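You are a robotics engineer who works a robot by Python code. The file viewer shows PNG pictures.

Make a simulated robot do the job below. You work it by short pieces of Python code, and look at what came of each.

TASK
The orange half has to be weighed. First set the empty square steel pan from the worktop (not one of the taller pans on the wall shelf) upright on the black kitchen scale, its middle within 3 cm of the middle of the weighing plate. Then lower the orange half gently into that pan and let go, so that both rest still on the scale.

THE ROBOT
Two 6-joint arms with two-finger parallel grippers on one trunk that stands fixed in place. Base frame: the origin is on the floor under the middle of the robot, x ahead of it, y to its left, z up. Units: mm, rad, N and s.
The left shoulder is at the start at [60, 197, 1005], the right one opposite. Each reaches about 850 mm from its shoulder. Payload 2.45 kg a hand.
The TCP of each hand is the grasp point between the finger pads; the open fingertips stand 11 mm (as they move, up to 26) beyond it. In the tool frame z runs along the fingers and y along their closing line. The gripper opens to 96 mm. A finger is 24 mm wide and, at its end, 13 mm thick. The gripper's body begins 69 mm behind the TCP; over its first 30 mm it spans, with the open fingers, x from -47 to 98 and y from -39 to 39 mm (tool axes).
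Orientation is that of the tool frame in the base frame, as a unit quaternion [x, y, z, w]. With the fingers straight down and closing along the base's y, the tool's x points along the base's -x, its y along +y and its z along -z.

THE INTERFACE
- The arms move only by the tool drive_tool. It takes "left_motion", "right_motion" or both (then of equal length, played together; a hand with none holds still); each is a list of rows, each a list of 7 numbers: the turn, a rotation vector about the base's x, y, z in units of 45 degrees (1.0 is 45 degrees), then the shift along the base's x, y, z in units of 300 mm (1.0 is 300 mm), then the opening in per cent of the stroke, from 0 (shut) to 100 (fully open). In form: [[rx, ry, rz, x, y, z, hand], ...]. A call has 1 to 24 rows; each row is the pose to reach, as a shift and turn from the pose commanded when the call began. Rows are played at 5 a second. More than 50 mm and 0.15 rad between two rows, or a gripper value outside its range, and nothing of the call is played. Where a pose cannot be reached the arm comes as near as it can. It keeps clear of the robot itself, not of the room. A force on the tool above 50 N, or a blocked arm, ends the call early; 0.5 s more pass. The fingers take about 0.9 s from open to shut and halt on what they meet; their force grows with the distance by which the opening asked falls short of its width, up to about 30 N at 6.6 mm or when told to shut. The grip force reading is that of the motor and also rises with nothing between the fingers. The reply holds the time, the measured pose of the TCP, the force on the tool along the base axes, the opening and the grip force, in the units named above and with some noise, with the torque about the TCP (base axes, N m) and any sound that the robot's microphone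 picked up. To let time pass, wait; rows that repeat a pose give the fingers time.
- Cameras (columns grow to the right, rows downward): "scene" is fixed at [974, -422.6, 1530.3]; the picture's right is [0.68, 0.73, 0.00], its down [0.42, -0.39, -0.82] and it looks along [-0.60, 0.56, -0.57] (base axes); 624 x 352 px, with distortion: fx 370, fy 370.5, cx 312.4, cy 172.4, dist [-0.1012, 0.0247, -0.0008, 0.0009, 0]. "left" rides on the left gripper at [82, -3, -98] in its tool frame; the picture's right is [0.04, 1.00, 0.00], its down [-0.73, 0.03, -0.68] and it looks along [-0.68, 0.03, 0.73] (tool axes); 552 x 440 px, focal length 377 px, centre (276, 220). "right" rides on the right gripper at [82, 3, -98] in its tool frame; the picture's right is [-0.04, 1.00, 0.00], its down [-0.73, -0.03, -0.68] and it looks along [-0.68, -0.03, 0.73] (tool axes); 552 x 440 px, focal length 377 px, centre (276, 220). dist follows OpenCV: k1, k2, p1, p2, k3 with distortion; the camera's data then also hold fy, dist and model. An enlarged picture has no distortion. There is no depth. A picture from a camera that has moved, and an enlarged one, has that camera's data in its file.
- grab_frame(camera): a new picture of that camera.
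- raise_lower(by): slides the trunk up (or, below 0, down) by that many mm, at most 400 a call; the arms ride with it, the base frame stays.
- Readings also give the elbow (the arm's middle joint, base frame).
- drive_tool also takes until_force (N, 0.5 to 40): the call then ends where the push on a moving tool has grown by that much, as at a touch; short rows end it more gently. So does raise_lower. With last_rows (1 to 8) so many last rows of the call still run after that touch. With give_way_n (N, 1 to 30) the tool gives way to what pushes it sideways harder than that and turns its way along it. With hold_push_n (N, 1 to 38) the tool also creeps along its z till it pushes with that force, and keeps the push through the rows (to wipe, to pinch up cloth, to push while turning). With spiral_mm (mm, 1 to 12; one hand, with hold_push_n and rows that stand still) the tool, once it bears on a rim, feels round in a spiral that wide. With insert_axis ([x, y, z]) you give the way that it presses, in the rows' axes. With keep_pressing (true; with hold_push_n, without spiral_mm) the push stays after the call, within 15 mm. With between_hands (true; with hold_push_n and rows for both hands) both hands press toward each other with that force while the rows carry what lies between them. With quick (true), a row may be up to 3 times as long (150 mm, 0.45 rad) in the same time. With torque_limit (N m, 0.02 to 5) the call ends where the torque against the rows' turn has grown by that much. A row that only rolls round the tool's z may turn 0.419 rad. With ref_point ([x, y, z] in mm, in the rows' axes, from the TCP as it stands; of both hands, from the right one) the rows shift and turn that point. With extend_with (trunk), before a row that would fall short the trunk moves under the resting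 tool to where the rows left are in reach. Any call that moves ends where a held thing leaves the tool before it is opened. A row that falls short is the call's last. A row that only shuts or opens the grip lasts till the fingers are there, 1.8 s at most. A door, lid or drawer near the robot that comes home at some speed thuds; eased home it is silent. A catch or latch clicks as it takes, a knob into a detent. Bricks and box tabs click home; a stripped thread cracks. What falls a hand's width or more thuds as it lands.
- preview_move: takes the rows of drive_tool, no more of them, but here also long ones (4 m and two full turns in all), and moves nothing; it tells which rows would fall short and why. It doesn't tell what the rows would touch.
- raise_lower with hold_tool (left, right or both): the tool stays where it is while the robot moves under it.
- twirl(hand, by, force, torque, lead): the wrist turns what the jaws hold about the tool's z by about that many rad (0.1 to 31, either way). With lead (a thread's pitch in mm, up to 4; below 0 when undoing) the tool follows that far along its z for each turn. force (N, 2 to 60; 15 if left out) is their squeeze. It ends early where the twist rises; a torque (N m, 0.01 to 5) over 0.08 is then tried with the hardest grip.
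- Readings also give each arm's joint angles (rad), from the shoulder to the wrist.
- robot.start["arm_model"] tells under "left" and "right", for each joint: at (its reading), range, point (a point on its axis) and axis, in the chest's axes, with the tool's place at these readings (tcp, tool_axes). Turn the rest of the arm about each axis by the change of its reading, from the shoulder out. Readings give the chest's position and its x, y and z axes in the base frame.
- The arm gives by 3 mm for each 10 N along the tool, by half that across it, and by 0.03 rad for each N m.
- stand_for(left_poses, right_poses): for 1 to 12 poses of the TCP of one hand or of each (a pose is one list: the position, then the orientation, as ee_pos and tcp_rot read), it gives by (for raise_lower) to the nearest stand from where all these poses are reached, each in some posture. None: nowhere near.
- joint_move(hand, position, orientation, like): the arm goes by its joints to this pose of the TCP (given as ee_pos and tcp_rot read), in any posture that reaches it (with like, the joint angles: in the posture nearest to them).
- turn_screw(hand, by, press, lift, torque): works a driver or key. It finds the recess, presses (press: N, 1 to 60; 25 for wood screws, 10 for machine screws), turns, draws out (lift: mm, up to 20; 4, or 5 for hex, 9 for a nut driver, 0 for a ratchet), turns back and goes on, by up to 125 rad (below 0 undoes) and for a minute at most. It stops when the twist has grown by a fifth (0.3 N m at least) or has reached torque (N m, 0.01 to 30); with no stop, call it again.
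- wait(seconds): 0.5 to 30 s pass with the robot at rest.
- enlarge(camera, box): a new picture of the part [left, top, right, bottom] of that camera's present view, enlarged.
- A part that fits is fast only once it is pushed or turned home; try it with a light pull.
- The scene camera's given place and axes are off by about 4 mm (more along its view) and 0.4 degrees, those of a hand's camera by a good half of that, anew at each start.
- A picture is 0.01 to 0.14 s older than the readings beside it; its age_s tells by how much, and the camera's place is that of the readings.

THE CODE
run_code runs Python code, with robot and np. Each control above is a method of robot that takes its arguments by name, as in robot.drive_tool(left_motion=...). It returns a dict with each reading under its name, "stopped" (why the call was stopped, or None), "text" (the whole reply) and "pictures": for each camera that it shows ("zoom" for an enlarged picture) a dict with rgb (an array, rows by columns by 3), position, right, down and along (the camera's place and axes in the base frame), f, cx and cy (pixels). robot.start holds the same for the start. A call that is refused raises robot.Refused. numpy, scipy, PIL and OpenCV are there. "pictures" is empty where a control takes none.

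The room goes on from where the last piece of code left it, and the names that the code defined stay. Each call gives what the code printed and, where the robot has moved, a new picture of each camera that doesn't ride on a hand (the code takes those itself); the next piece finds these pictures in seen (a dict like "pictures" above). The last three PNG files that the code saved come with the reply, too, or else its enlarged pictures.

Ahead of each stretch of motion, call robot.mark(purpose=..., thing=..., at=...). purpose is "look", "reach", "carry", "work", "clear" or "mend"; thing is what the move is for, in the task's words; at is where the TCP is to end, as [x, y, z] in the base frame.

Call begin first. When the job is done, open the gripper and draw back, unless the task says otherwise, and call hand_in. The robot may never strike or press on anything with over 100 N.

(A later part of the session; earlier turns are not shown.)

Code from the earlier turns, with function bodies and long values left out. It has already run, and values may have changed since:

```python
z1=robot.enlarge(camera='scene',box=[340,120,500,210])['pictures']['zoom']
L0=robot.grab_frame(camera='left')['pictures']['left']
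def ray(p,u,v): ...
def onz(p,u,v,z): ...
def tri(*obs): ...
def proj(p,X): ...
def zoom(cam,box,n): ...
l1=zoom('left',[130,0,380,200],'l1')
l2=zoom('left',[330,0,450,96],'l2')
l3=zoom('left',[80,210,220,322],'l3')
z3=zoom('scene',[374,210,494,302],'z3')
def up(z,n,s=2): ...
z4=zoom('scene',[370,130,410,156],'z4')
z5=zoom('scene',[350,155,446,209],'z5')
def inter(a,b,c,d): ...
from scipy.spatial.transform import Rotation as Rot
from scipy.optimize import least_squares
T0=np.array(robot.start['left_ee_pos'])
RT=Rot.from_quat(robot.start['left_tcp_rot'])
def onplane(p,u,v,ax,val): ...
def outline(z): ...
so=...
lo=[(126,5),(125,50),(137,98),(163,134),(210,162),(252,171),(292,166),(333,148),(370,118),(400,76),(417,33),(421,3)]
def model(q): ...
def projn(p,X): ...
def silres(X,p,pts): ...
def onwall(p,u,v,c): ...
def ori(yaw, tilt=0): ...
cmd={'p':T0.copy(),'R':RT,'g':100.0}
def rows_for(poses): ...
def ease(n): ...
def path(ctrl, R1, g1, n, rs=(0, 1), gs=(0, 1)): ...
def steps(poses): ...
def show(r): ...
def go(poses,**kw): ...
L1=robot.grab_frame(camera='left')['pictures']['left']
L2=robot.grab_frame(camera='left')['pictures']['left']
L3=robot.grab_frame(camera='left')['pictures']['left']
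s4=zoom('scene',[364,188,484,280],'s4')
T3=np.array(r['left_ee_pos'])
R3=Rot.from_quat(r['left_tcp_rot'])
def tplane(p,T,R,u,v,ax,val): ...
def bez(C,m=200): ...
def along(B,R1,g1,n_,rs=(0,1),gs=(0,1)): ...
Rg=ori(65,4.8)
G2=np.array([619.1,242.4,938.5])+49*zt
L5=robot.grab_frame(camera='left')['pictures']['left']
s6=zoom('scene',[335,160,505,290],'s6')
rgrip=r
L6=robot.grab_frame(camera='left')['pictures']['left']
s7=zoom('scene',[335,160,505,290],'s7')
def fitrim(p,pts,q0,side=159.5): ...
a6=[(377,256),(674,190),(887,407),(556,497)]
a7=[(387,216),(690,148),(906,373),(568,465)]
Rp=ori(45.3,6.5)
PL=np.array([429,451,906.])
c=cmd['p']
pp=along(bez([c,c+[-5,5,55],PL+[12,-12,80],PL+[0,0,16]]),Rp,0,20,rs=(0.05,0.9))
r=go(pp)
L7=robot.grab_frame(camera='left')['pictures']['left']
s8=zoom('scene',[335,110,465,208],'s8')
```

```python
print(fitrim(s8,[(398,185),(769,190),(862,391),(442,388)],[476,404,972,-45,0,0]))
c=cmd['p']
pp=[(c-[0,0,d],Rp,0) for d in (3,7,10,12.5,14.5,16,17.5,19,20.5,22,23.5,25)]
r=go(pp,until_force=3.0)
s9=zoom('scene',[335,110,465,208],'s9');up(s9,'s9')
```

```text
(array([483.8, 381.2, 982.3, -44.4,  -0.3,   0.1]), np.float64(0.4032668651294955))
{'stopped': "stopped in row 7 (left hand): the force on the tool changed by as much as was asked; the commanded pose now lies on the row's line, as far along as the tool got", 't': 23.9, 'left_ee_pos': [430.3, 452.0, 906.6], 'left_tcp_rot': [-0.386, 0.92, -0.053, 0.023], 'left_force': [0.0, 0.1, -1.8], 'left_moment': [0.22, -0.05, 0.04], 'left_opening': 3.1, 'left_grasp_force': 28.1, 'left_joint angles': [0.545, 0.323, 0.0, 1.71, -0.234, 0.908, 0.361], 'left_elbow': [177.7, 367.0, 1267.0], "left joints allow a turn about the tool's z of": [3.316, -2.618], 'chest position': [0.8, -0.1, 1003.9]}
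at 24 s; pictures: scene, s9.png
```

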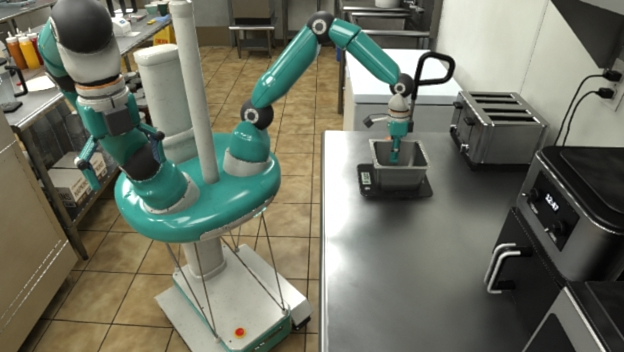

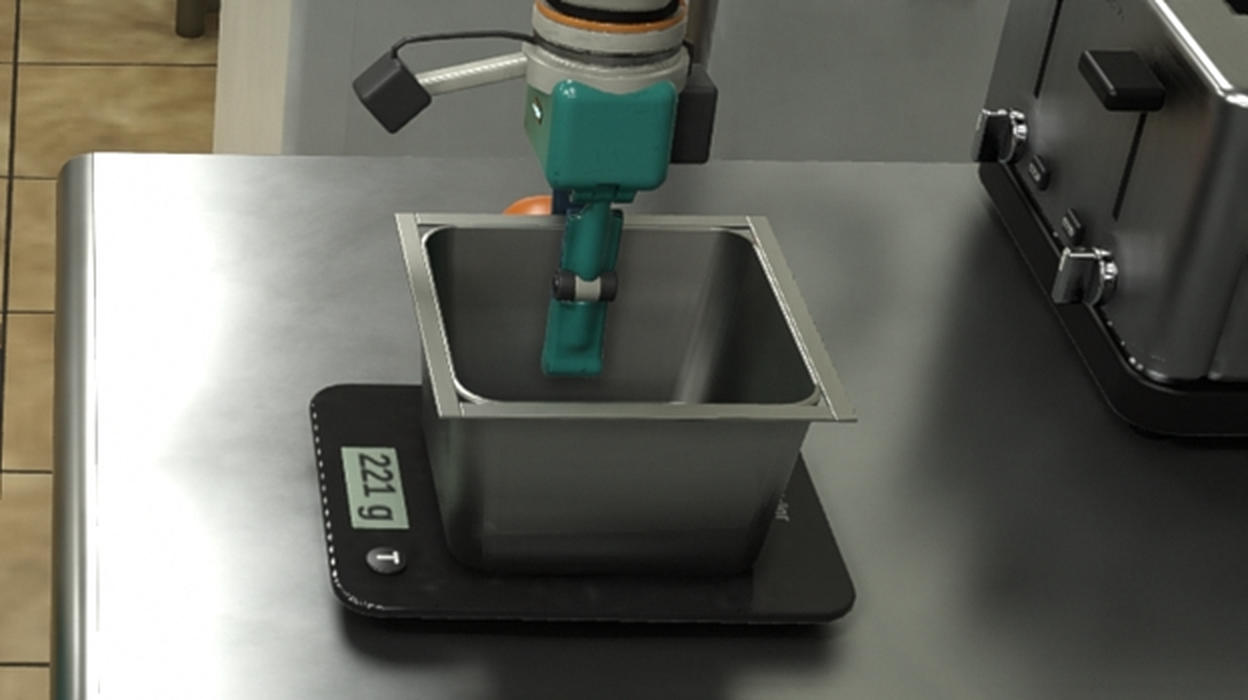

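```python
P=[onz(s9,a[0]/2,a[1]/2,955.5) for a in [(395,214),(763,218),(857,420),(440,417)]];print(P,np.mean(P,0))
c=cmd['p'].copy();Rc=cmd['R'];zt=Rc.apply([0,0,1]);U=c-88*zt
robot.mark(purpose='clear',thing='square steel pan',at=[float(x) for x in U])
c1=c-[0,0,0.5]
pp=[(c1,Rc,g) for g in (10,26,42)]+[(c1+(U-c1)*s,Rc,42) for s in (0.03,0.13,0.3,0.53,0.78,1)]
r=go(pp)
O=np.array([333,572,867.]);Ro=ori(0)
robot.mark(purpose='reach',thing='orange half',at=[float(x) for x in O])
pp=along(bez([U,U-25*zt,O+[0,0,160],O+[0,0,70]]),Ro,100,12,rs=(0.03,0.97),gs=(0.1,0.8));print(steps(pp))
r=go(pp)
L8=robot.grab_frame(camera='left')['pictures']['left'];up(L8,'L8')
s10=zoom('scene',[325,85,475,208],'s10');up(s10,'s10')
```

```text
[array([357.8, 397.4, 955.5]), array([471.8, 513.9, 955.5]), array([587.2, 403.4, 955.5]), array([473.6, 285.4, 955.5])] [472.6 400.  955.5]
{'stopped': None, 't': 27.4, 'left_ee_pos': [421.6, 460.7, 993.9], 'left_tcp_rot': [-0.387, 0.92, -0.054, 0.022], 'left_force': [0.1, 0.2, 0.0], 'left_moment': [-0.02, -0.04, -0.03], 'left_opening': 40.0, 'left_grasp_force': 0.0, 'left_joint angles': [0.51, 0.22, 0.0, 1.562, -0.211, 1.162, 0.337], 'left_elbow': [154.6, 358.8, 1286.5], "left joints allow a turn about the tool's z of": [3.316, -2.618], 'chest position': [0.8, -0.1, 1003.9]}
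(np.float64(24.527090764892357), 0.1104733028381821)
{'stopped': None, 't': 30.2, 'left_ee_pos': [333.2, 572.7, 938.4], 'left_tcp_rot': [0.0, 1.0, 0.001, 0.0], 'left_force': [-0.7, -1.0, -0.5], 'left_moment': [0.01, -0.02, -0.01], 'left_opening': 95.8, 'left_grasp_force': 0.1, 'left_joint angles': [0.829, 0.258, 0.0, 1.574, -0.271, 1.061, -0.726], 'left_elbow': [139.9, 385.7, 1269.4], "left joints allow a turn about the tool's z of": [2.269, -3.665], 'chest position': [0.8, 0.0, 1003.9]}
at 30 s; pictures: scene, L8.png, s10.png
```

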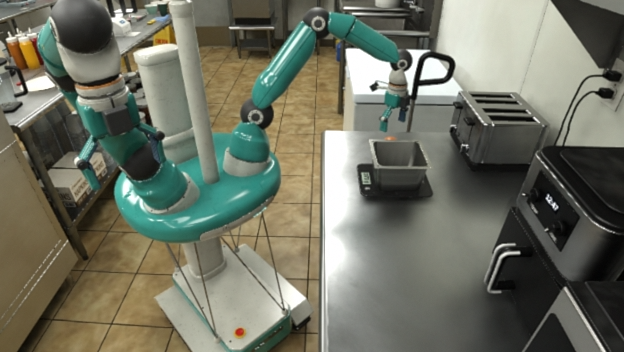

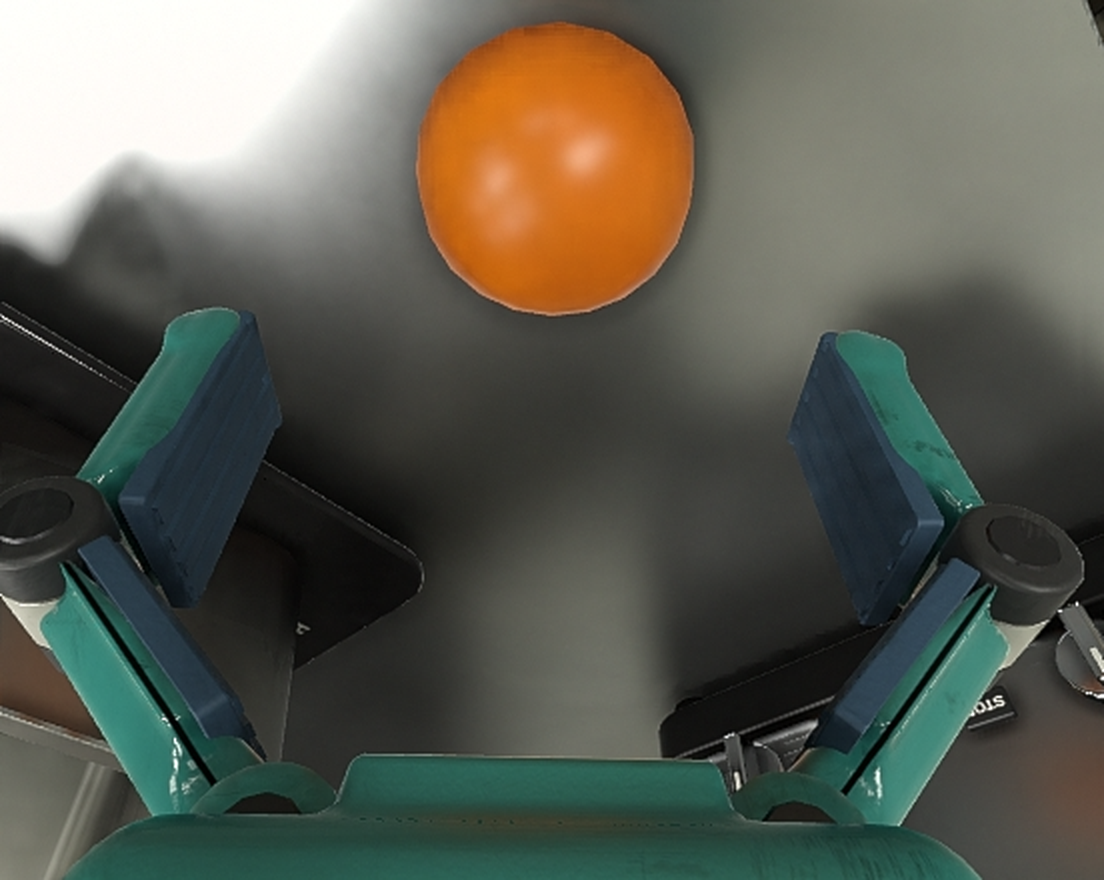

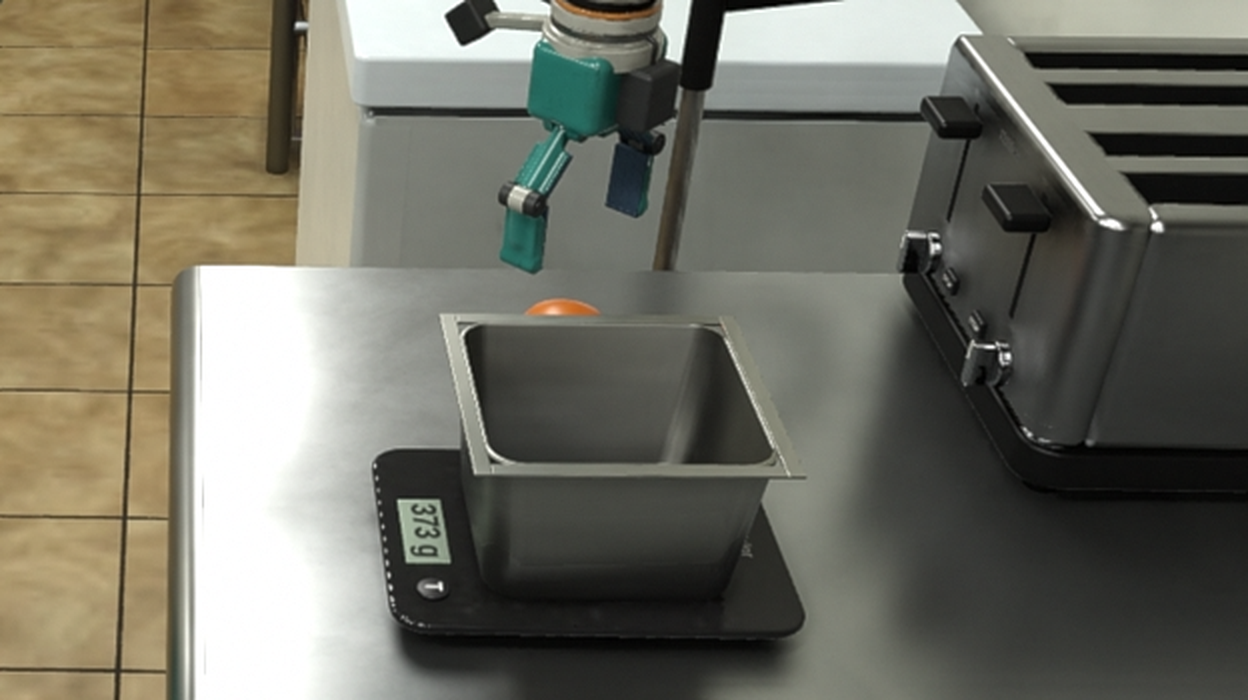

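```python
def outl(z,step):
    c=outline(z);h,w=z['rgb'].shape[:2]
    c=c[(c[:,0]>2)&(c[:,0]<w-3)&(c[:,1]>2)];return [tuple(x) for x in c[::step]+0.5]
o8=[(a/2,b/2) for a,b in [(417,170),(424,120),(447,75),(480,45),(512,27),(560,22),(605,30),(652,62),(680,103),(694,160),(688,212),(660,266),(620,299),(555,316),(497,302),(450,268),(427,228)]]
o7=[(a/2,b/2) for a,b in [(1098,249),(1060,277),(1028,312),(1011,355),(1018,400),(1045,429),(1072,452),(1100,462)]]
def fit(views,x0=[333,572,845,36.5]):
    f=least_squares(lambda q:sum([silres(model([q[0],q[1],q[2],q[3],q[3]]),p,o) for p,o in views],[]),x0,diff_step=1e-3);return f.x,np.abs(f.fun).max()
print(fit([(L8,o8),(L7,o7)]))
print(fit([(L8,o8),(l2,lo)]))
print(fit([(L8,o8),(z4,so)]))
print(fit([(L8,o8),(L7,o7),(z4,so),(l2,lo)]))
f=least_squares(lambda q:silres(model([q[0],q[1],q[2],36.6,36.6]),L8,o8),[333,572,845],diff_step=1e-3);print(f.x)
P=[onz(s10,a[0]/2,a[1]/2,955.5) for a in [(440,315),(732,318),(806,477),(475,474)]];print(P,np.mean(P,0))
```

```text
(array([336.1, 574.8, 841.3,  36.7]), np.float64(1.5690423208283002))
(array([336.6, 574.8, 839.2,  37. ]), np.float64(0.8137364225897659))
(array([330.9, 571.9, 845.8,  35.5]), np.float64(4.459139292746896))
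(array([333.2, 572. , 845.7,  36.9]), np.float64(6.458405524798814))
[336.  574.5 840. ]
[array([358.5, 396.7, 955.5]), array([472.3, 513.2, 955.5]), array([586.8, 403.7, 955.5]), array([472.8, 286. , 955.5])] [472.6 399.9 955.5]
at 30 s; pictures: none, as the robot has not moved
```

```python
def adj(p,e6):
    q=dict(p);A=np.array([p['right'],p['down'],p['along']]).T
    q['position']=p['position']+A@e6[:3];A2=A@Rot.from_rotvec(np.radians(e6[3:])).as_matrix()
    q['right'],q['down'],q['along']=A2.T;return q
def iss(p): return abs(p['position'][2]-1530.3)<0.1
h2=lambda p,a,b:(p,a/2,b/2)
tracks=[[(z1,86,247),(l1,89,166),(z5,82,187)],[(z1,117,247),(l1,122,195),(z5,132,188)],[(z1,109,205),(l1,188,125),(z5,120,115)],[(z1,80,204),(l1,156,93),(z5,72,114)],
 [h2(L1,1048,627),h2(L3,895,421),h2(L5,983,748),h2(L6,960,678),(l1,319,355)],
 [h2(z3,650,39),(l3,315,204),h2(L1,539,446),h2(L2,548,701)],[h2(z3,986,390),h2(L1,139,338)],
 [h2(s4,677,60),h2(L3,461,328)],[h2(s4,975,372),h2(L3,98,295)]]
T8=np.array(r['left_ee_pos']);R8=Rot.from_quat(r['left_tcp_rot'])
def resid(x,full=False):
    es,eh,o=x[:6],x[6:12],x[12:16]
    A=lambda p:adj(p,es if iss(p) else eh)
    out=list(es/[3,3,5,.3,.3,.3])+list(eh/[2,2,3,.2,.2,.2]);Xs=[]
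    for t in tracks:
        obs=[(A(p),u,v) for p,u,v in t];X,_=tri(*obs);Xs.append(X)
        for p,u,v in obs:
            oo,d=ray(p,u,v);out+=list(np.cross(d,X-oo)/0.8)
    zs=np.array([X[2] for X in Xs]);out+=list((zs[:5]-zs[:5].mean())/0.8)+list((zs[5:]-zs[5:].mean())/0.8)
    M=model([*o,o[3]])
    for p,pts in ((L8,o8),(L7,o7),(z4,so),(l2,lo)): out+=list(np.array(silres(M,A(p),pts))/2.0)
    # fingers are symmetric about the tool's axis
    a=tplane(A(L3),T3,R3,503/2,462/2,0,13);b=tplane(A(L3),T3,R3,572/2,464/2,0,13);out.append((a[1]+b[1])/2/0.7)
    pl=[tplane(A(L0),T0,RT,u/2,v/2,1,s) for (u,v,s) in [(252,312,-48),(283,420,-48),(822,333,48),(787,437,48)]]
    out.append(np.mean([q[0] for q in pl])/1.0);out.append((pl[0][2]+pl[1][2]-pl[2][2]-pl[3][2])/2/2.0)
    if full: return Xs,pl
    return np.array(out)
x0=np.r_[np.zeros(12),335,574,842,36.6]
def jac(x):
    f0=resid(x);hs=np.r_[[.3]*3,[.03]*3,[.3]*3,[.03]*3,[.3]*4]
    return np.array([(resid(x+np.eye(16)[i]*hs[i])-f0)/hs[i] for i in range(16)]).T
f=least_squares(resid,x0,jac=jac,max_nfev=15)
print(np.round(f.x,2).tolist(),f.cost,np.sqrt(np.diag(np.linalg.inv(f.jac.T@f.jac))))
print(resid(f.x,True))
es,eh=f.x[:6],f.x[6:12]
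```

```text
[1.94, -0.46, -0.45, -0.22, 0.29, -0.1, 1.8, -0.94, -0.13, 0.02, 0.1, -0.28, 334.85, 576.03, 840.34, 36.65] 17.74603751971789 [2.4 2.4 3.3 0.1 0.1 0.2 0.5 1.3 1.6 0.1 0.1 0.1 0.8 0.8 2.2 0.3]
([array([426.1, 311.7, 857.9]), array([442.9, 329. , 857.9]), array([400.4, 371. , 858. ]), array([383.6, 354.2, 858.2]), array([551.8, 451.6, 857.6]), array([700.9, 271. , 935. ]), array([846.9, 204.4, 934.7]), array([648. , 320.8, 934.7]), array([792.9, 252.6, 935. ])], [array([ 11.7, -48. ,   9.2]), array([-13.2, -48. ,  10.2]), array([12.5, 48. ,  8.2]), array([-11.1,  48. ,   7.8])])
at 30 s; pictures: none, as the robot has not moved
```

```python
O=np.array([334.8,575.5,862.7])
robot.mark(purpose='reach',thing='orange half',at=[float(x) for x in O])
pp=along(bez([cmd['p'],O+[0,0,35],O]),Ro,88,8,gs=(0.4,1))+[(O,Ro,g) for g in (82,76,71,71,71)]
r=go(pp)
L9=robot.grab_frame(camera='left')['pictures']['left'];up(L9,'L9')
```

```text
{'stopped': None, 't': 34.2, 'left_ee_pos': [335.5, 575.6, 864.7], 'left_tcp_rot': [-0.001, 1.0, 0.0, -0.002], 'left_force': [-0.6, -0.8, 2.4], 'left_mean force': [-0.48, 0.33, 1.43], 'left_moment': [0.0, 0.06, 0.0], 'left_opening': 68.8, 'left_grasp_force': 2.2, 'left_joint angles': [0.871, 0.375, 0.0, 1.644, -0.297, 0.876, -0.707], 'left_elbow': [158.9, 412.2, 1245.2], "left joints allow a turn about the tool's z of": [2.269, -3.665], 'chest position': [0.7, -0.2, 1003.9]}
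at 34 s; pictures: scene, L9.png
```

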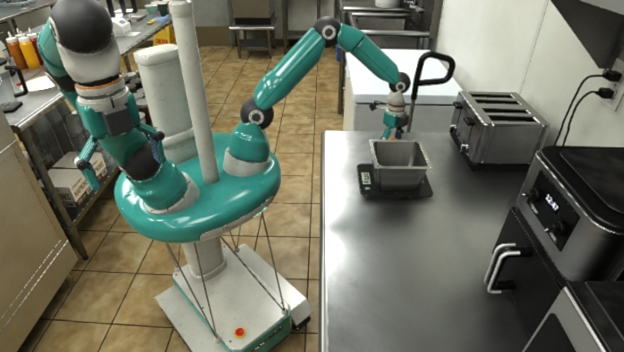

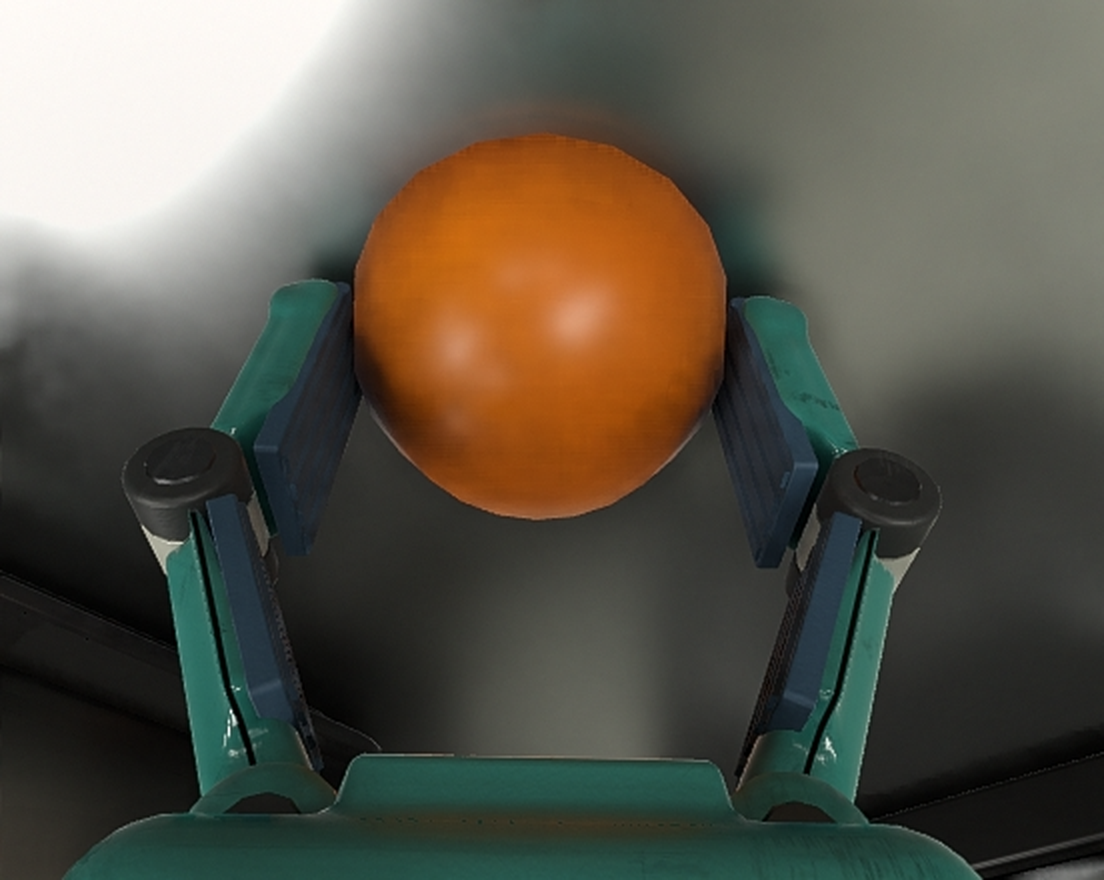

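```python
T9=np.array(r['left_ee_pos']);R9=Rot.from_quat(r['left_tcp_rot'])
o9=[(a/2,b/2) for a,b in [(356,280),(370,230),(390,198),(422,166),(481,140),(543,132),(612,143),(667,176),(705,221),(724,280),(722,372),(695,436),(668,470),(608,509),(543,520),(480,510),(420,473),(385,430),(355,345)]]
A=lambda p:adj(p,es if iss(p) else eh)
print(fit([(A(L9),o9),(A(L8),o8)]))
print(fit([(A(L9),o9),(A(L8),o8),(A(l2),lo),(A(L7),o7)]))
for u,v,s in [(347,285,-34.4),(732,299,34.4),(279,447,-34.4),(795,463,34.4),(308,553,-34.4),(756,565,34.4)]:
    q=tplane(A(L9),T9,R9,u/2,v/2,1,s);q2=tplane(A(L9),T9,R9,u/2,v/2,0,11.5 if v<500 else -11.5);print(q,q2,T9+R9.apply(q2))
a=zoom('left',[125,110,225,220],'fa');up(a,'fa');b=zoom('left',[320,115,420,225],'fb');up(b,'fb')
```

```text
(array([335.8, 576.3, 837.6,  37. ]), np.float64(1.1415497372063486))
(array([335. , 576.3, 839.3,  36.7]), np.float64(1.2743955273093919))
[ 11.1 -34.4  20.7] [ 11.5 -34.2  20.1] [324.  541.3 844.6]
[12.7 34.4 18.7] [11.5 35.  20.7] [323.8 610.6 844.1]
[ 12.7 -34.4 -23.4] [ 11.5 -35.  -22.1] [324.2 540.6 886.9]
[ 15.5  34.4 -25.9] [ 11.5  36.4 -21.8] [324.  612.  886.5]
[ -9.8 -34.4 -23.4] [-11.5 -35.  -22. ] [347.2 540.6 886.7]
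[ -6.7  34.4 -25.5] [-11.5  36.3 -21.7] [347.  611.9 886.3]
at 34 s; pictures: fa.png, fb.png
```

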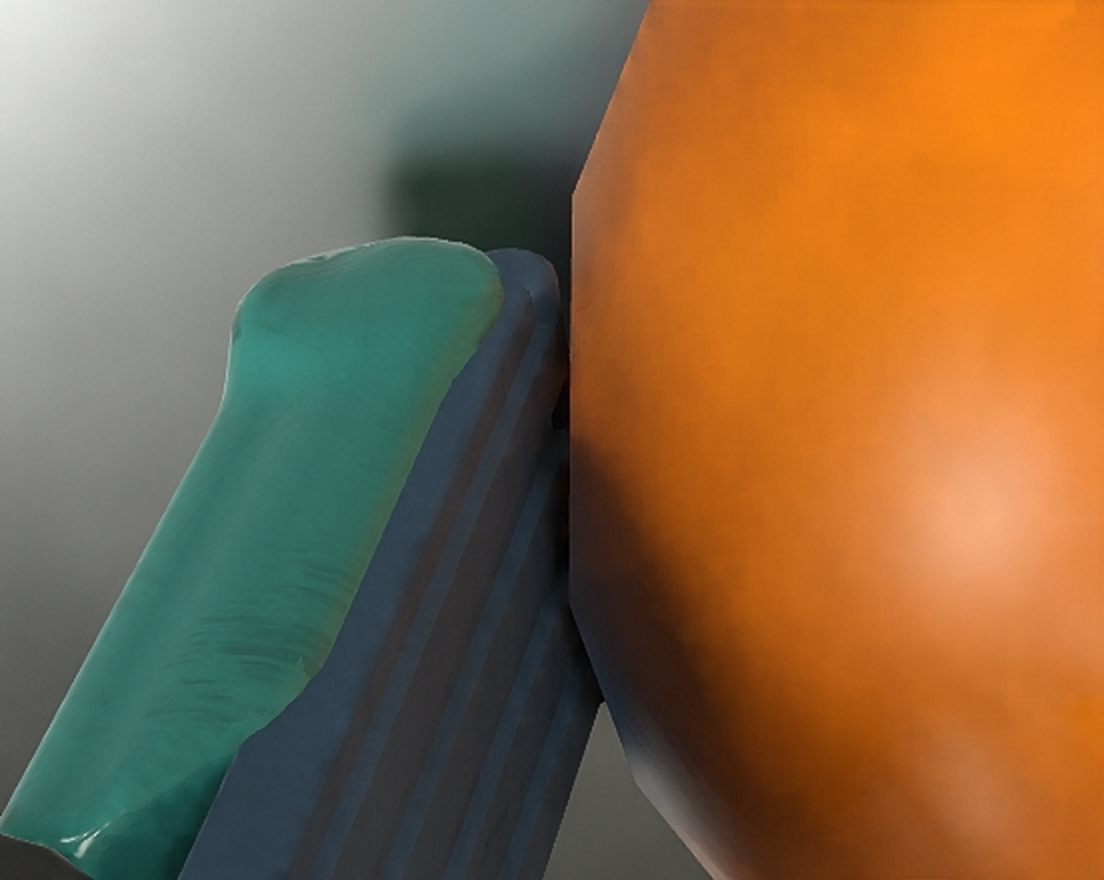

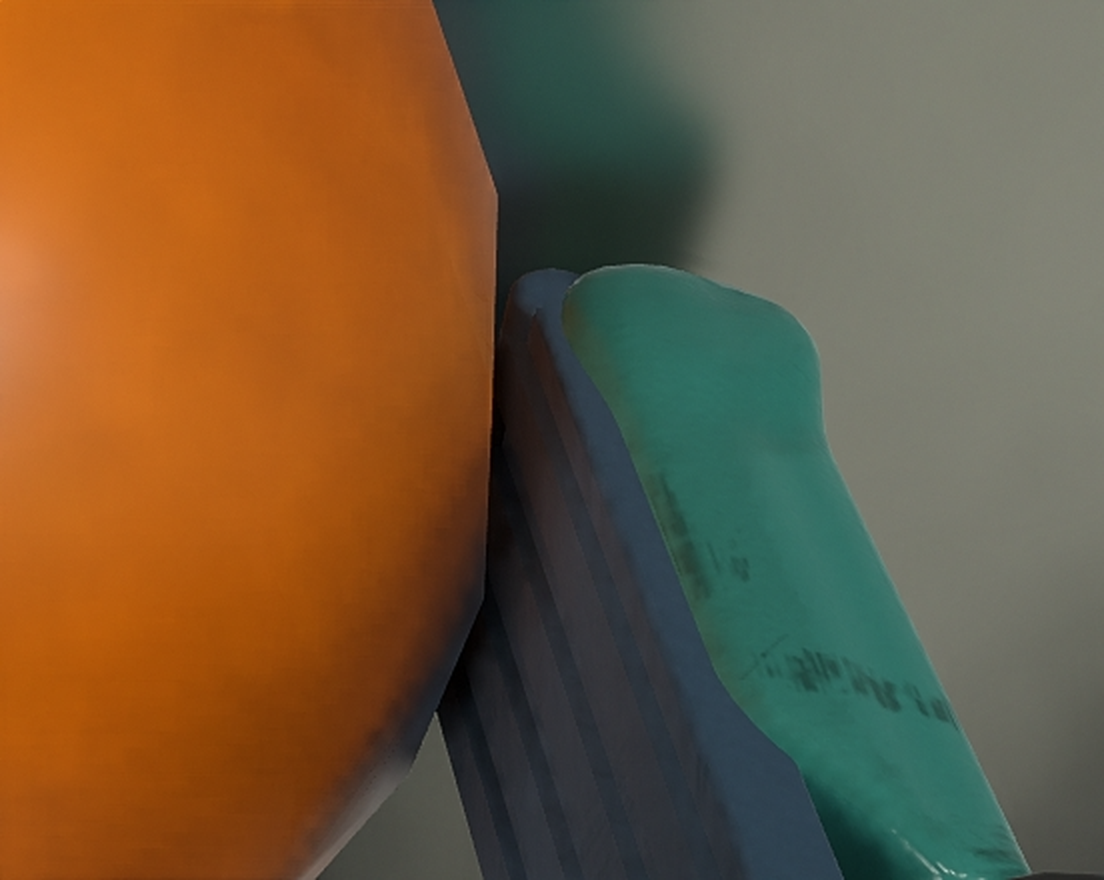

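```python
r=go([(O,Ro,66.5),(O,Ro,66.5)])
D=np.array([476.5,405.0,884.5])
robot.mark(purpose='carry',thing='orange half',at=[float(x) for x in D])
r=go(along(bez([O,O+[0,0,20]]),Ro,66.5,5))
L10=robot.grab_frame(camera='left')['pictures']['left'];up(L10,'L10')
```

```text
{'stopped': None, 't': 34.9, 'left_ee_pos': [335.3, 576.0, 864.9], 'left_tcp_rot': [-0.001, 1.0, 0.0, -0.002], 'left_force': [0.2, -0.8, 1.4], 'left_mean force': [0.29, -0.54, 1.34], 'left_moment': [0.03, 0.04, -0.01], 'left_opening': 67.5, 'left_grasp_force': 15.9, 'left_joint angles': [0.873, 0.375, 0.0, 1.642, -0.295, 0.876, -0.709], 'left_elbow': [158.0, 412.1, 1248.1], "left joints allow a turn about the tool's z of": [2.269, -3.665], 'chest position': [0.8, -0.3, 1003.9]}
{'stopped': None, 't': 36.2, 'left_ee_pos': [334.0, 575.3, 884.8], 'left_tcp_rot': [-0.001, 1.0, 0.0, -0.002], 'left_force': [0.3, 0.2, -1.5], 'left_moment': [-0.01, 0.02, 0.02], 'left_opening': 67.5, 'left_grasp_force': 15.7, 'left_joint angles': [0.86, 0.34, 0.0, 1.63, -0.29, 0.925, -0.712], 'left_elbow': [155.6, 403.0, 1254.4], "left joints allow a turn about the tool's z of": [2.269, -3.665], 'chest position': [0.9, 0.0, 1003.9]}
at 36 s; pictures: scene, L10.png
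```

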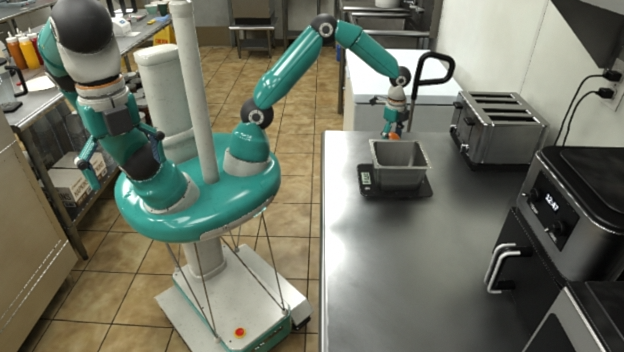

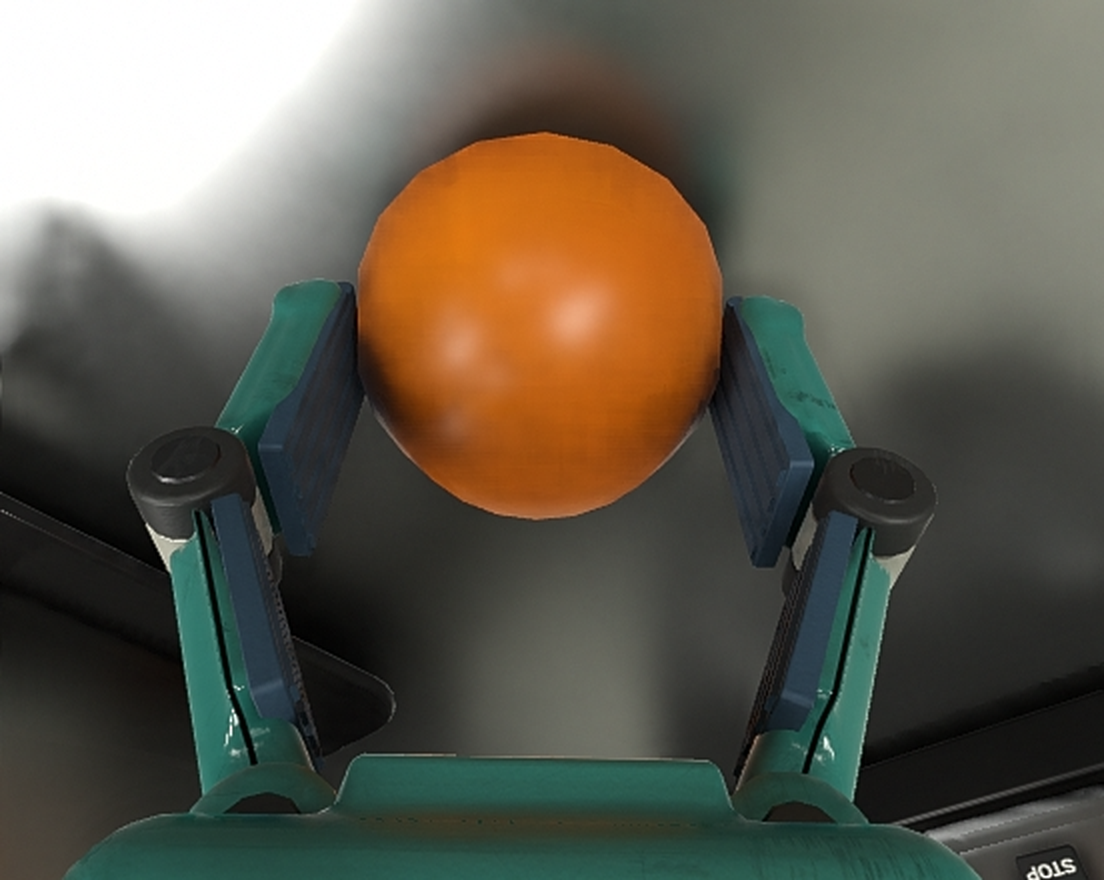

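```python
P=[onz(A(s10),a[0]/2,a[1]/2,952.3) for a in [(440,315),(732,318),(806,477),(475,474)]];pc=np.mean(P,0);print(P,pc)
c=cmd['p']
pp=along(bez([c,[c[0],c[1],1020],[c[0]+15,c[1]-18,1050],[D[0],D[1],1055],[D[0],D[1],985]]),Ro,66.5,17);print(steps(pp))
clear=min(p[2]-25-955 for p,_,_ in pp if 10<np.linalg.norm((p-D)[:2])<140);print('clear',clear)
assert clear>15
r=go(pp)
L11=robot.grab_frame(camera='left')['pictures']['left'];up(L11,'L11')
s11=zoom('scene',[325,85,475,208],'s11');up(s11,'s11')
```

```text
[array([365. , 401.2, 952.3]), array([478.8, 518.7, 952.3]), array([592.8, 409.4, 952.3]), array([478.7, 290.7, 952.3])] [478.8 405.  952.3]
(np.float64(32.0950270879828), 0.0)
clear 28.336934647880867
{'stopped': None, 't': 39.9, 'left_ee_pos': [479.4, 404.5, 985.7], 'left_tcp_rot': [-0.001, 1.0, 0.0, -0.002], 'left_force': [-0.3, 0.4, -0.7], 'left_moment': [0.0, -0.05, -0.04], 'left_opening': 67.5, 'left_grasp_force': 15.4, 'left_joint angles': [0.29, 0.36, 0.0, 1.466, -0.358, 1.237, -0.182], 'left_elbow': [205.3, 341.6, 1271.9], "left joints allow a turn about the tool's z of": [2.793, -3.142], 'chest position': [1.0, -0.1, 1003.9]}
at 40 s; pictures: scene, L11.png, s11.png
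```

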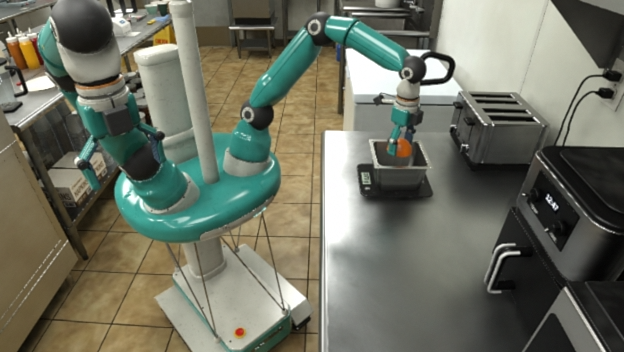

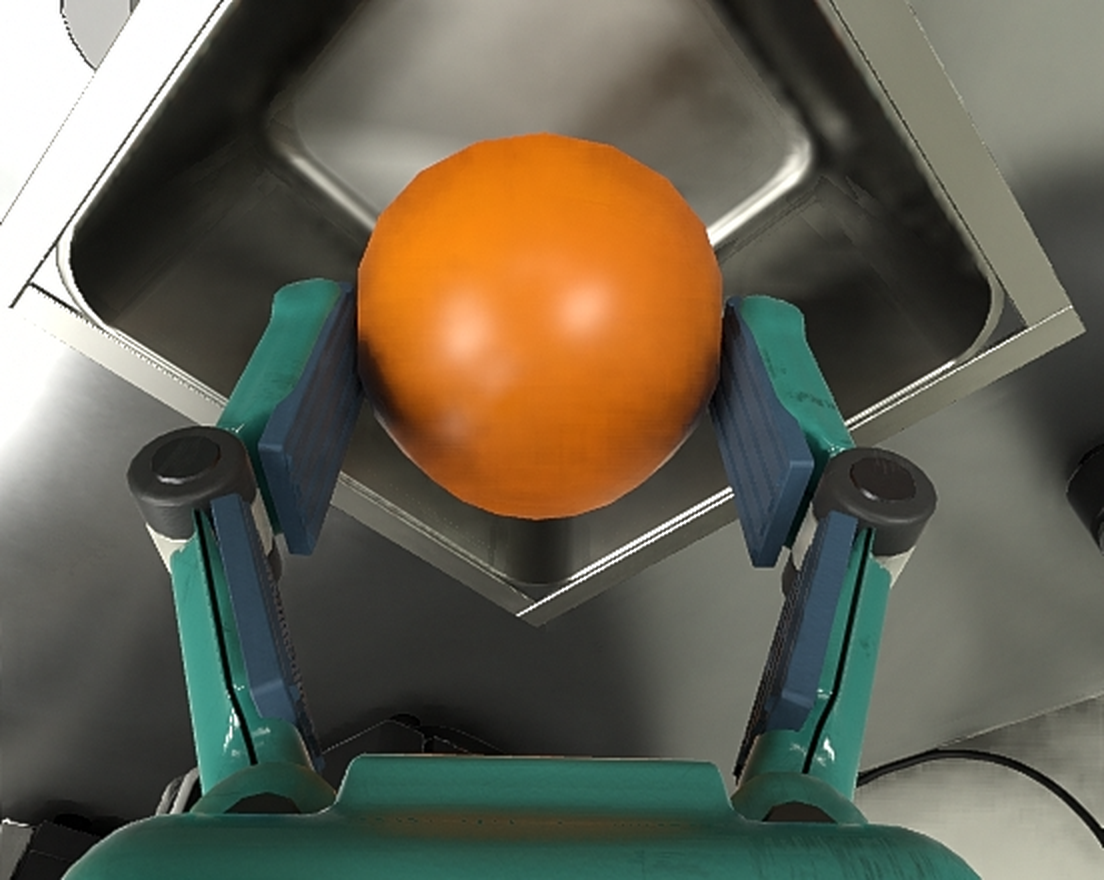

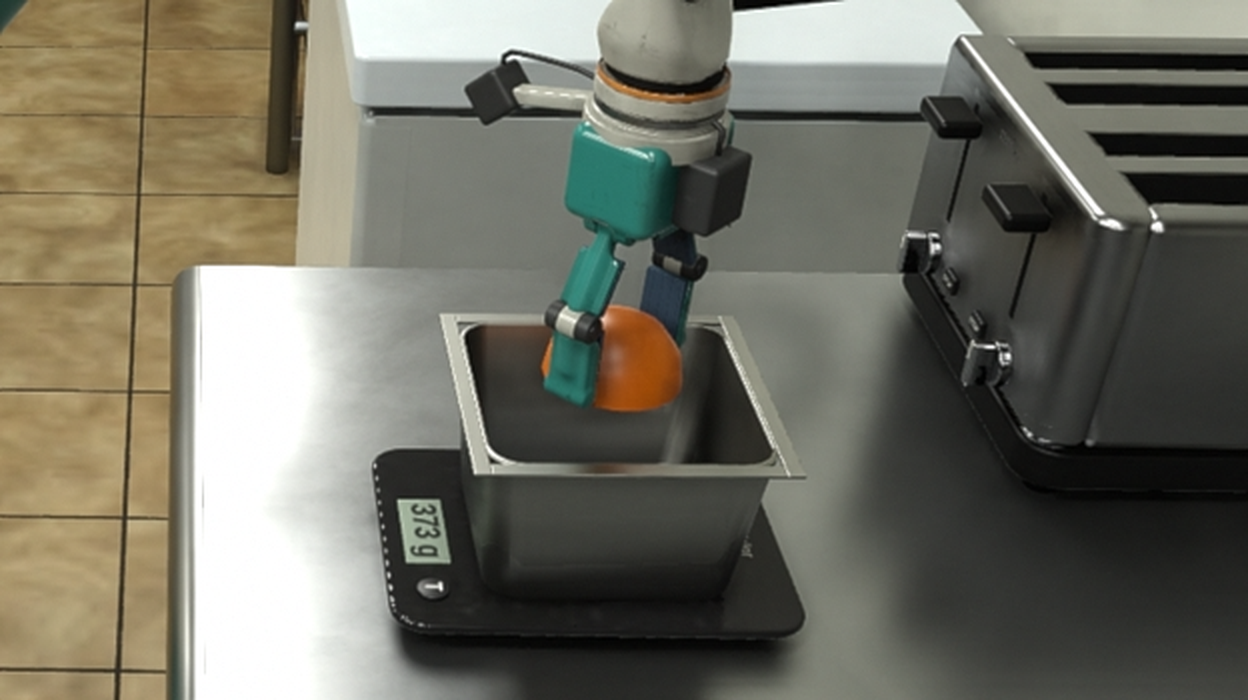

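```python
c=cmd['p'];E=np.array([c[0],c[1],894.])
r=go(along(bez([c,E]),Ro,66.5,9))
if not r['stopped']:
    r=go([(E-[0,0,d],Ro,66.5) for d in (2,4,5.5,7,8.2,9.4,10.6,11.8,13,14.2,15.4)],until_force=2.5)
L12=robot.grab_frame(camera='left')['pictures']['left'];up(L12,'L12')
s12=zoom('scene',[335,110,465,208],'s12');up(s12,'s12')
```

```text
{'stopped': None, 't': 42.1, 'left_ee_pos': [476.0, 404.7, 893.9], 'left_tcp_rot': [-0.001, 1.0, 0.0, -0.002], 'left_force': [-0.5, 0.5, -0.6], 'left_moment': [0.01, 0.01, 0.03], 'left_opening': 67.5, 'left_grasp_force': 16.2, 'left_joint angles': [0.36, 0.454, 0.0, 1.627, -0.401, 0.976, -0.145], 'left_elbow': [225.2, 352.5, 1252.7], "left joints allow a turn about the tool's z of": [2.793, -3.142], 'chest position': [0.9, -0.1, 1003.9]}
{'stopped': "stopped in row 7 (left hand): the force on the tool changed by as much as was asked; the commanded pose now lies on the row's line, as far along as the tool got", 't': 44.1, 'left_ee_pos': [476.4, 405.8, 885.8], 'left_tcp_rot': [-0.001, 1.0, 0.0, -0.002], 'left_force': [0.4, -0.2, 0.1], 'left_moment': [-0.01, 0.01, 0.02], 'left_opening': 67.5, 'left_grasp_force': 15.6, 'left_joint angles': [0.365, 0.468, 0.0, 1.632, -0.405, 0.958, -0.141], 'left_elbow': [230.5, 354.4, 1246.8], "left joints allow a turn about the tool's z of": [2.793, -3.142], 'chest position': [0.9, -0.1, 1003.9]}
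at 44 s; pictures: scene, L12.png, s12.png
```

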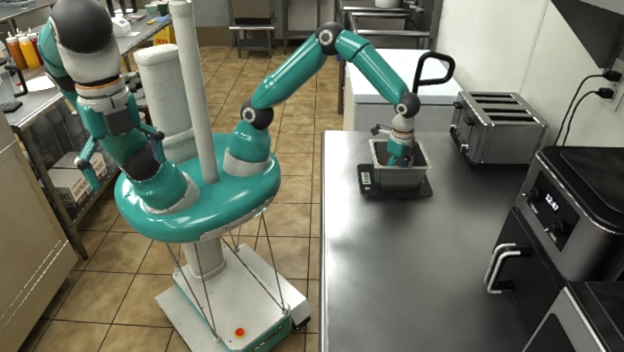

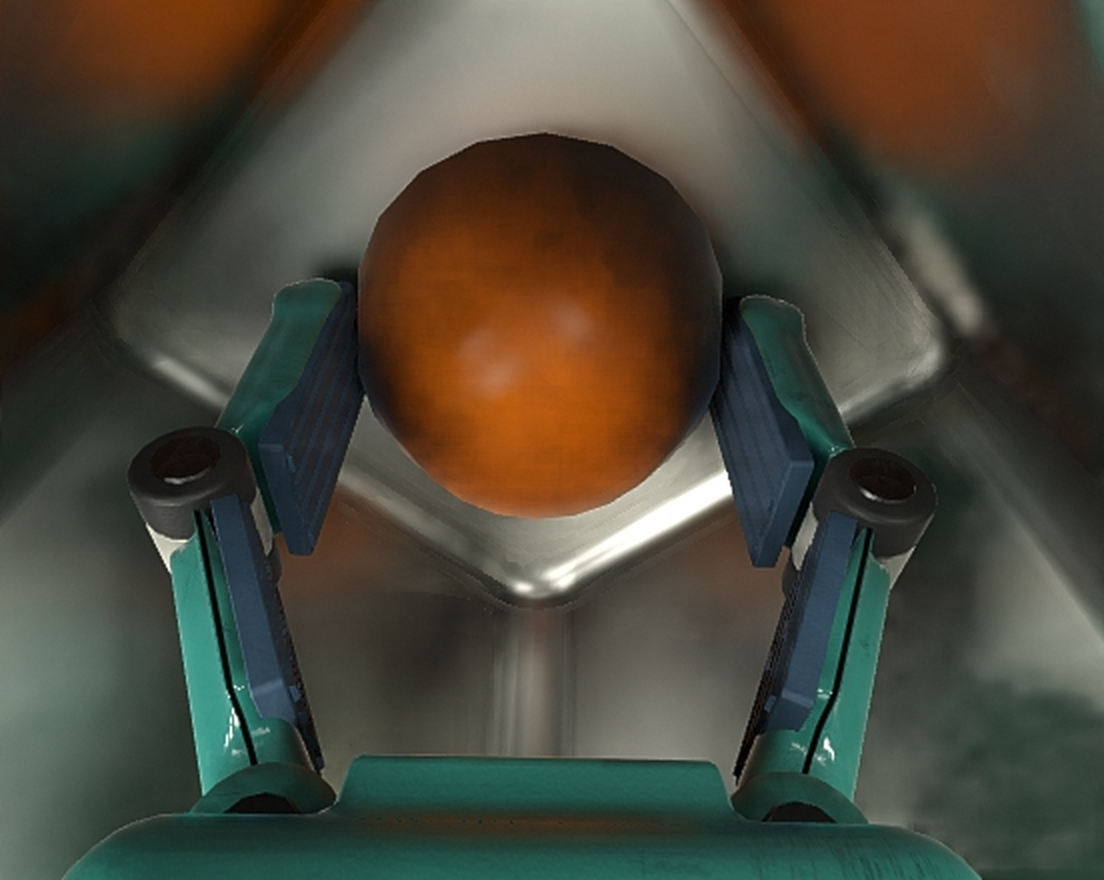

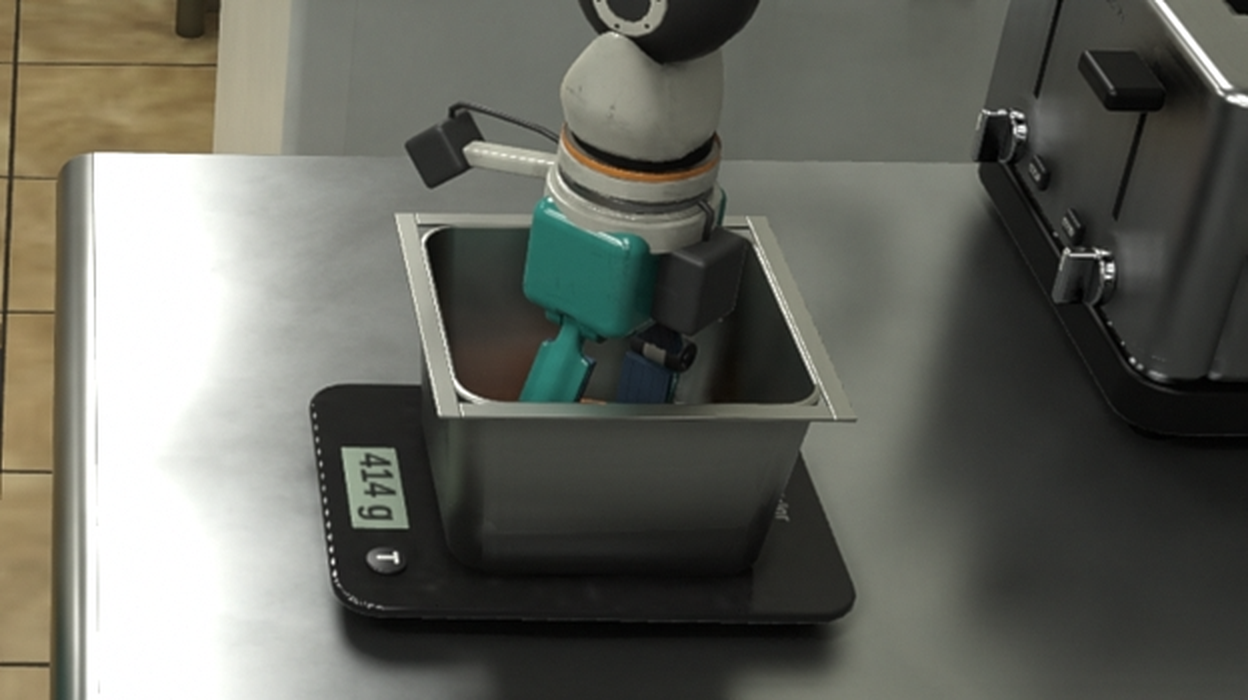

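```python
c=cmd['p'].copy();Rc=cmd['R'];U=c+[0,0,105];F=c+[-45,0,200]
robot.mark(purpose='clear',thing='orange half',at=[float(x) for x in F])
rise=along(np.vstack([bez([c,U]),bez([U,U+[0,0,55],F])]),Rc,85,12)
pp=[(c-[0,0,0.4],Rc,g) for g in (73,80,85,85)]+[(p,R_,85) for p,R_,_ in rise]
r=go(pp)
L13=robot.grab_frame(camera='left')['pictures']['left'];up(L13,'L13')
s13=zoom('scene',[335,110,465,208],'s13');up(s13,'s13')
```

```text
{'stopped': None, 't': 47.8, 'left_ee_pos': [432.0, 403.9, 1086.3], 'left_tcp_rot': [-0.001, 1.0, 0.004, 0.001], 'left_force': [-1.1, -0.8, -1.0], 'left_moment': [0.0, -0.01, -0.01], 'left_opening': 82.2, 'left_grasp_force': 0.0, 'left_joint angles': [0.236, 0.185, 0.0, 1.391, -0.347, 1.484, -0.218], 'left_elbow': [154.2, 325.8, 1298.2], "left joints allow a turn about the tool's z of": [2.793, -3.142], 'chest position': [0.7, -0.2, 1003.9]}
at 48 s; pictures: scene, L13.png, s13.png
```

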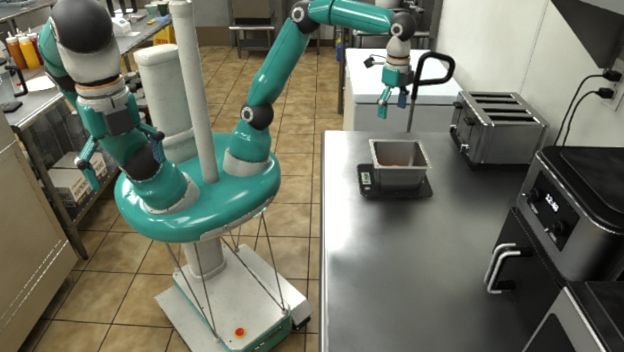

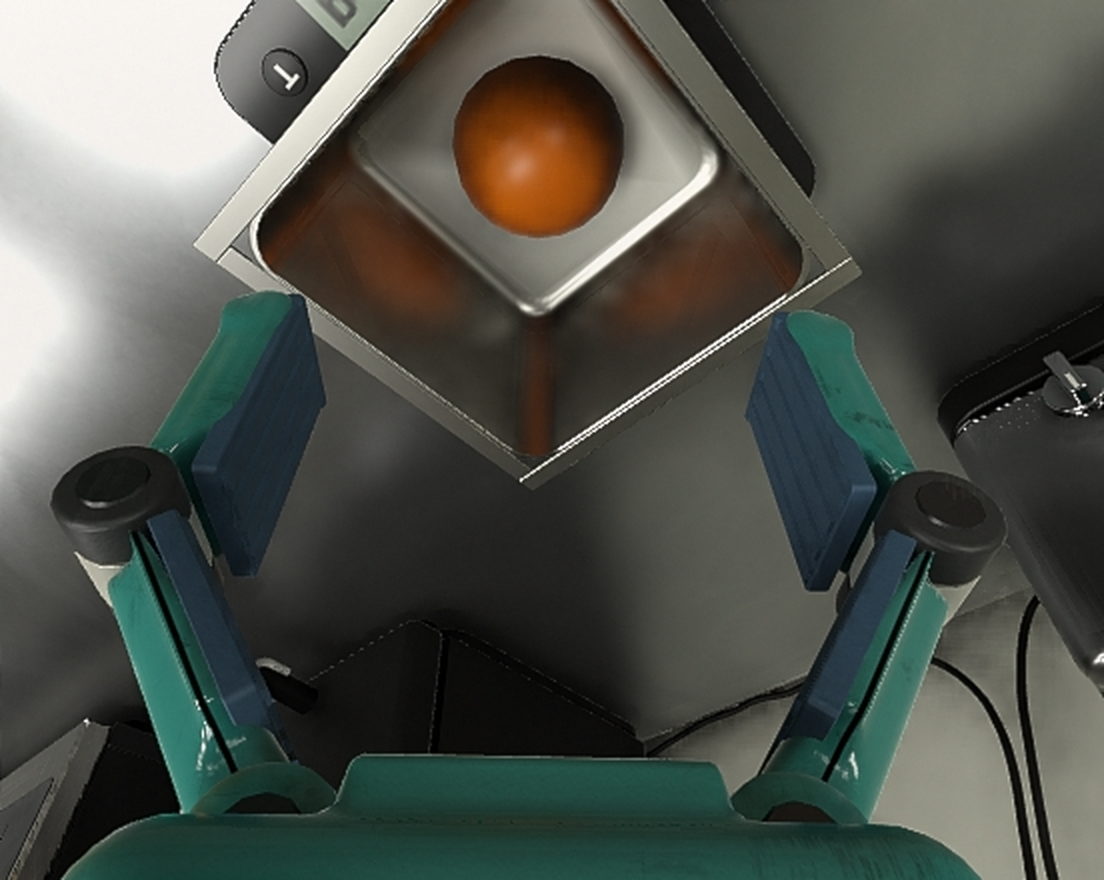

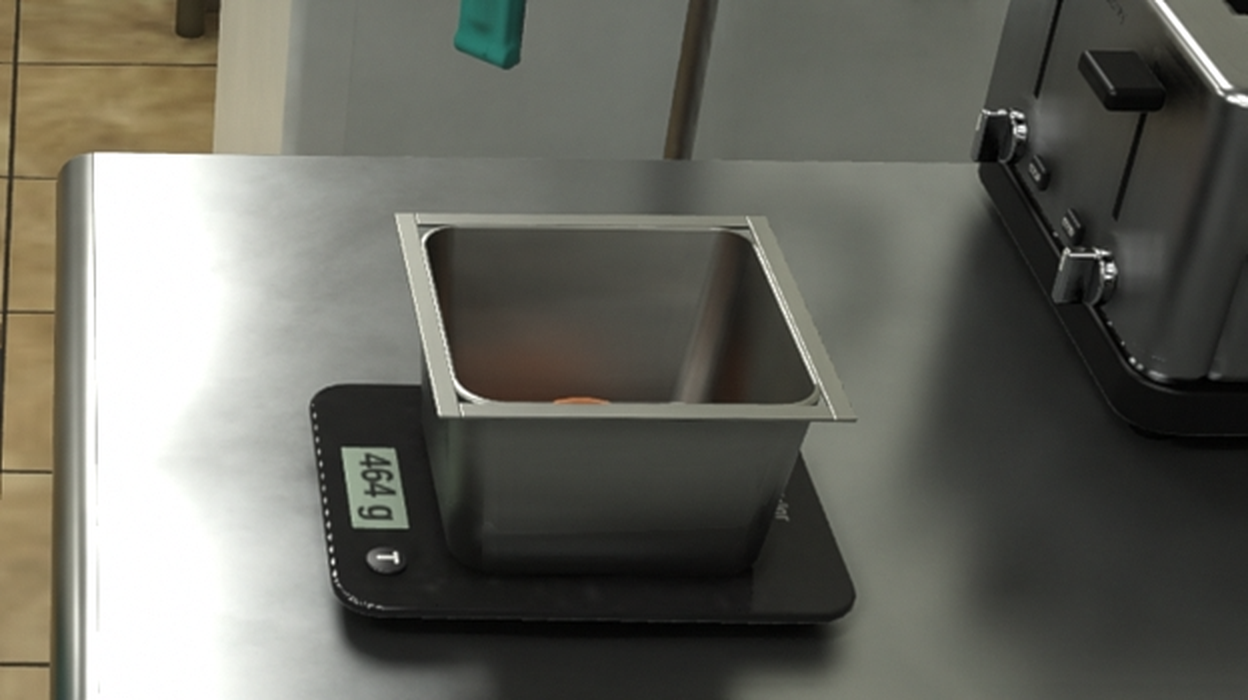

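```python
pc=(onz(A(L13),193/2,245/2,952.3)+onz(A(L13),862/2,271/2,952.3))/2
E=[((235,29),(440,255)),((440,298),(295,404)),((255,404),(42,230)),((37,192),(182,26))]
W=[[onz(A(l1),*q,857.9) for q in e_] for e_ in E];sc=np.mean([inter(*W[i],*W[(i+1)%4]) for i in range(4)],0)
print(pc,sc,np.linalg.norm(pc[:2]-sc))
print('T button then/now',onz(z5,113,215,860),onz(s13,385/2,558/2,860))
import time;time.sleep(1.5)
s14=zoom('scene',[335,110,465,208],'s14')
```

```text
[478.  404.  952.3] [472.8 403. ] 5.307378930662821
T button then/now [443.1 302.  860. ] [442.4 301.8 860. ]
at 48 s; pictures: s14.png
```

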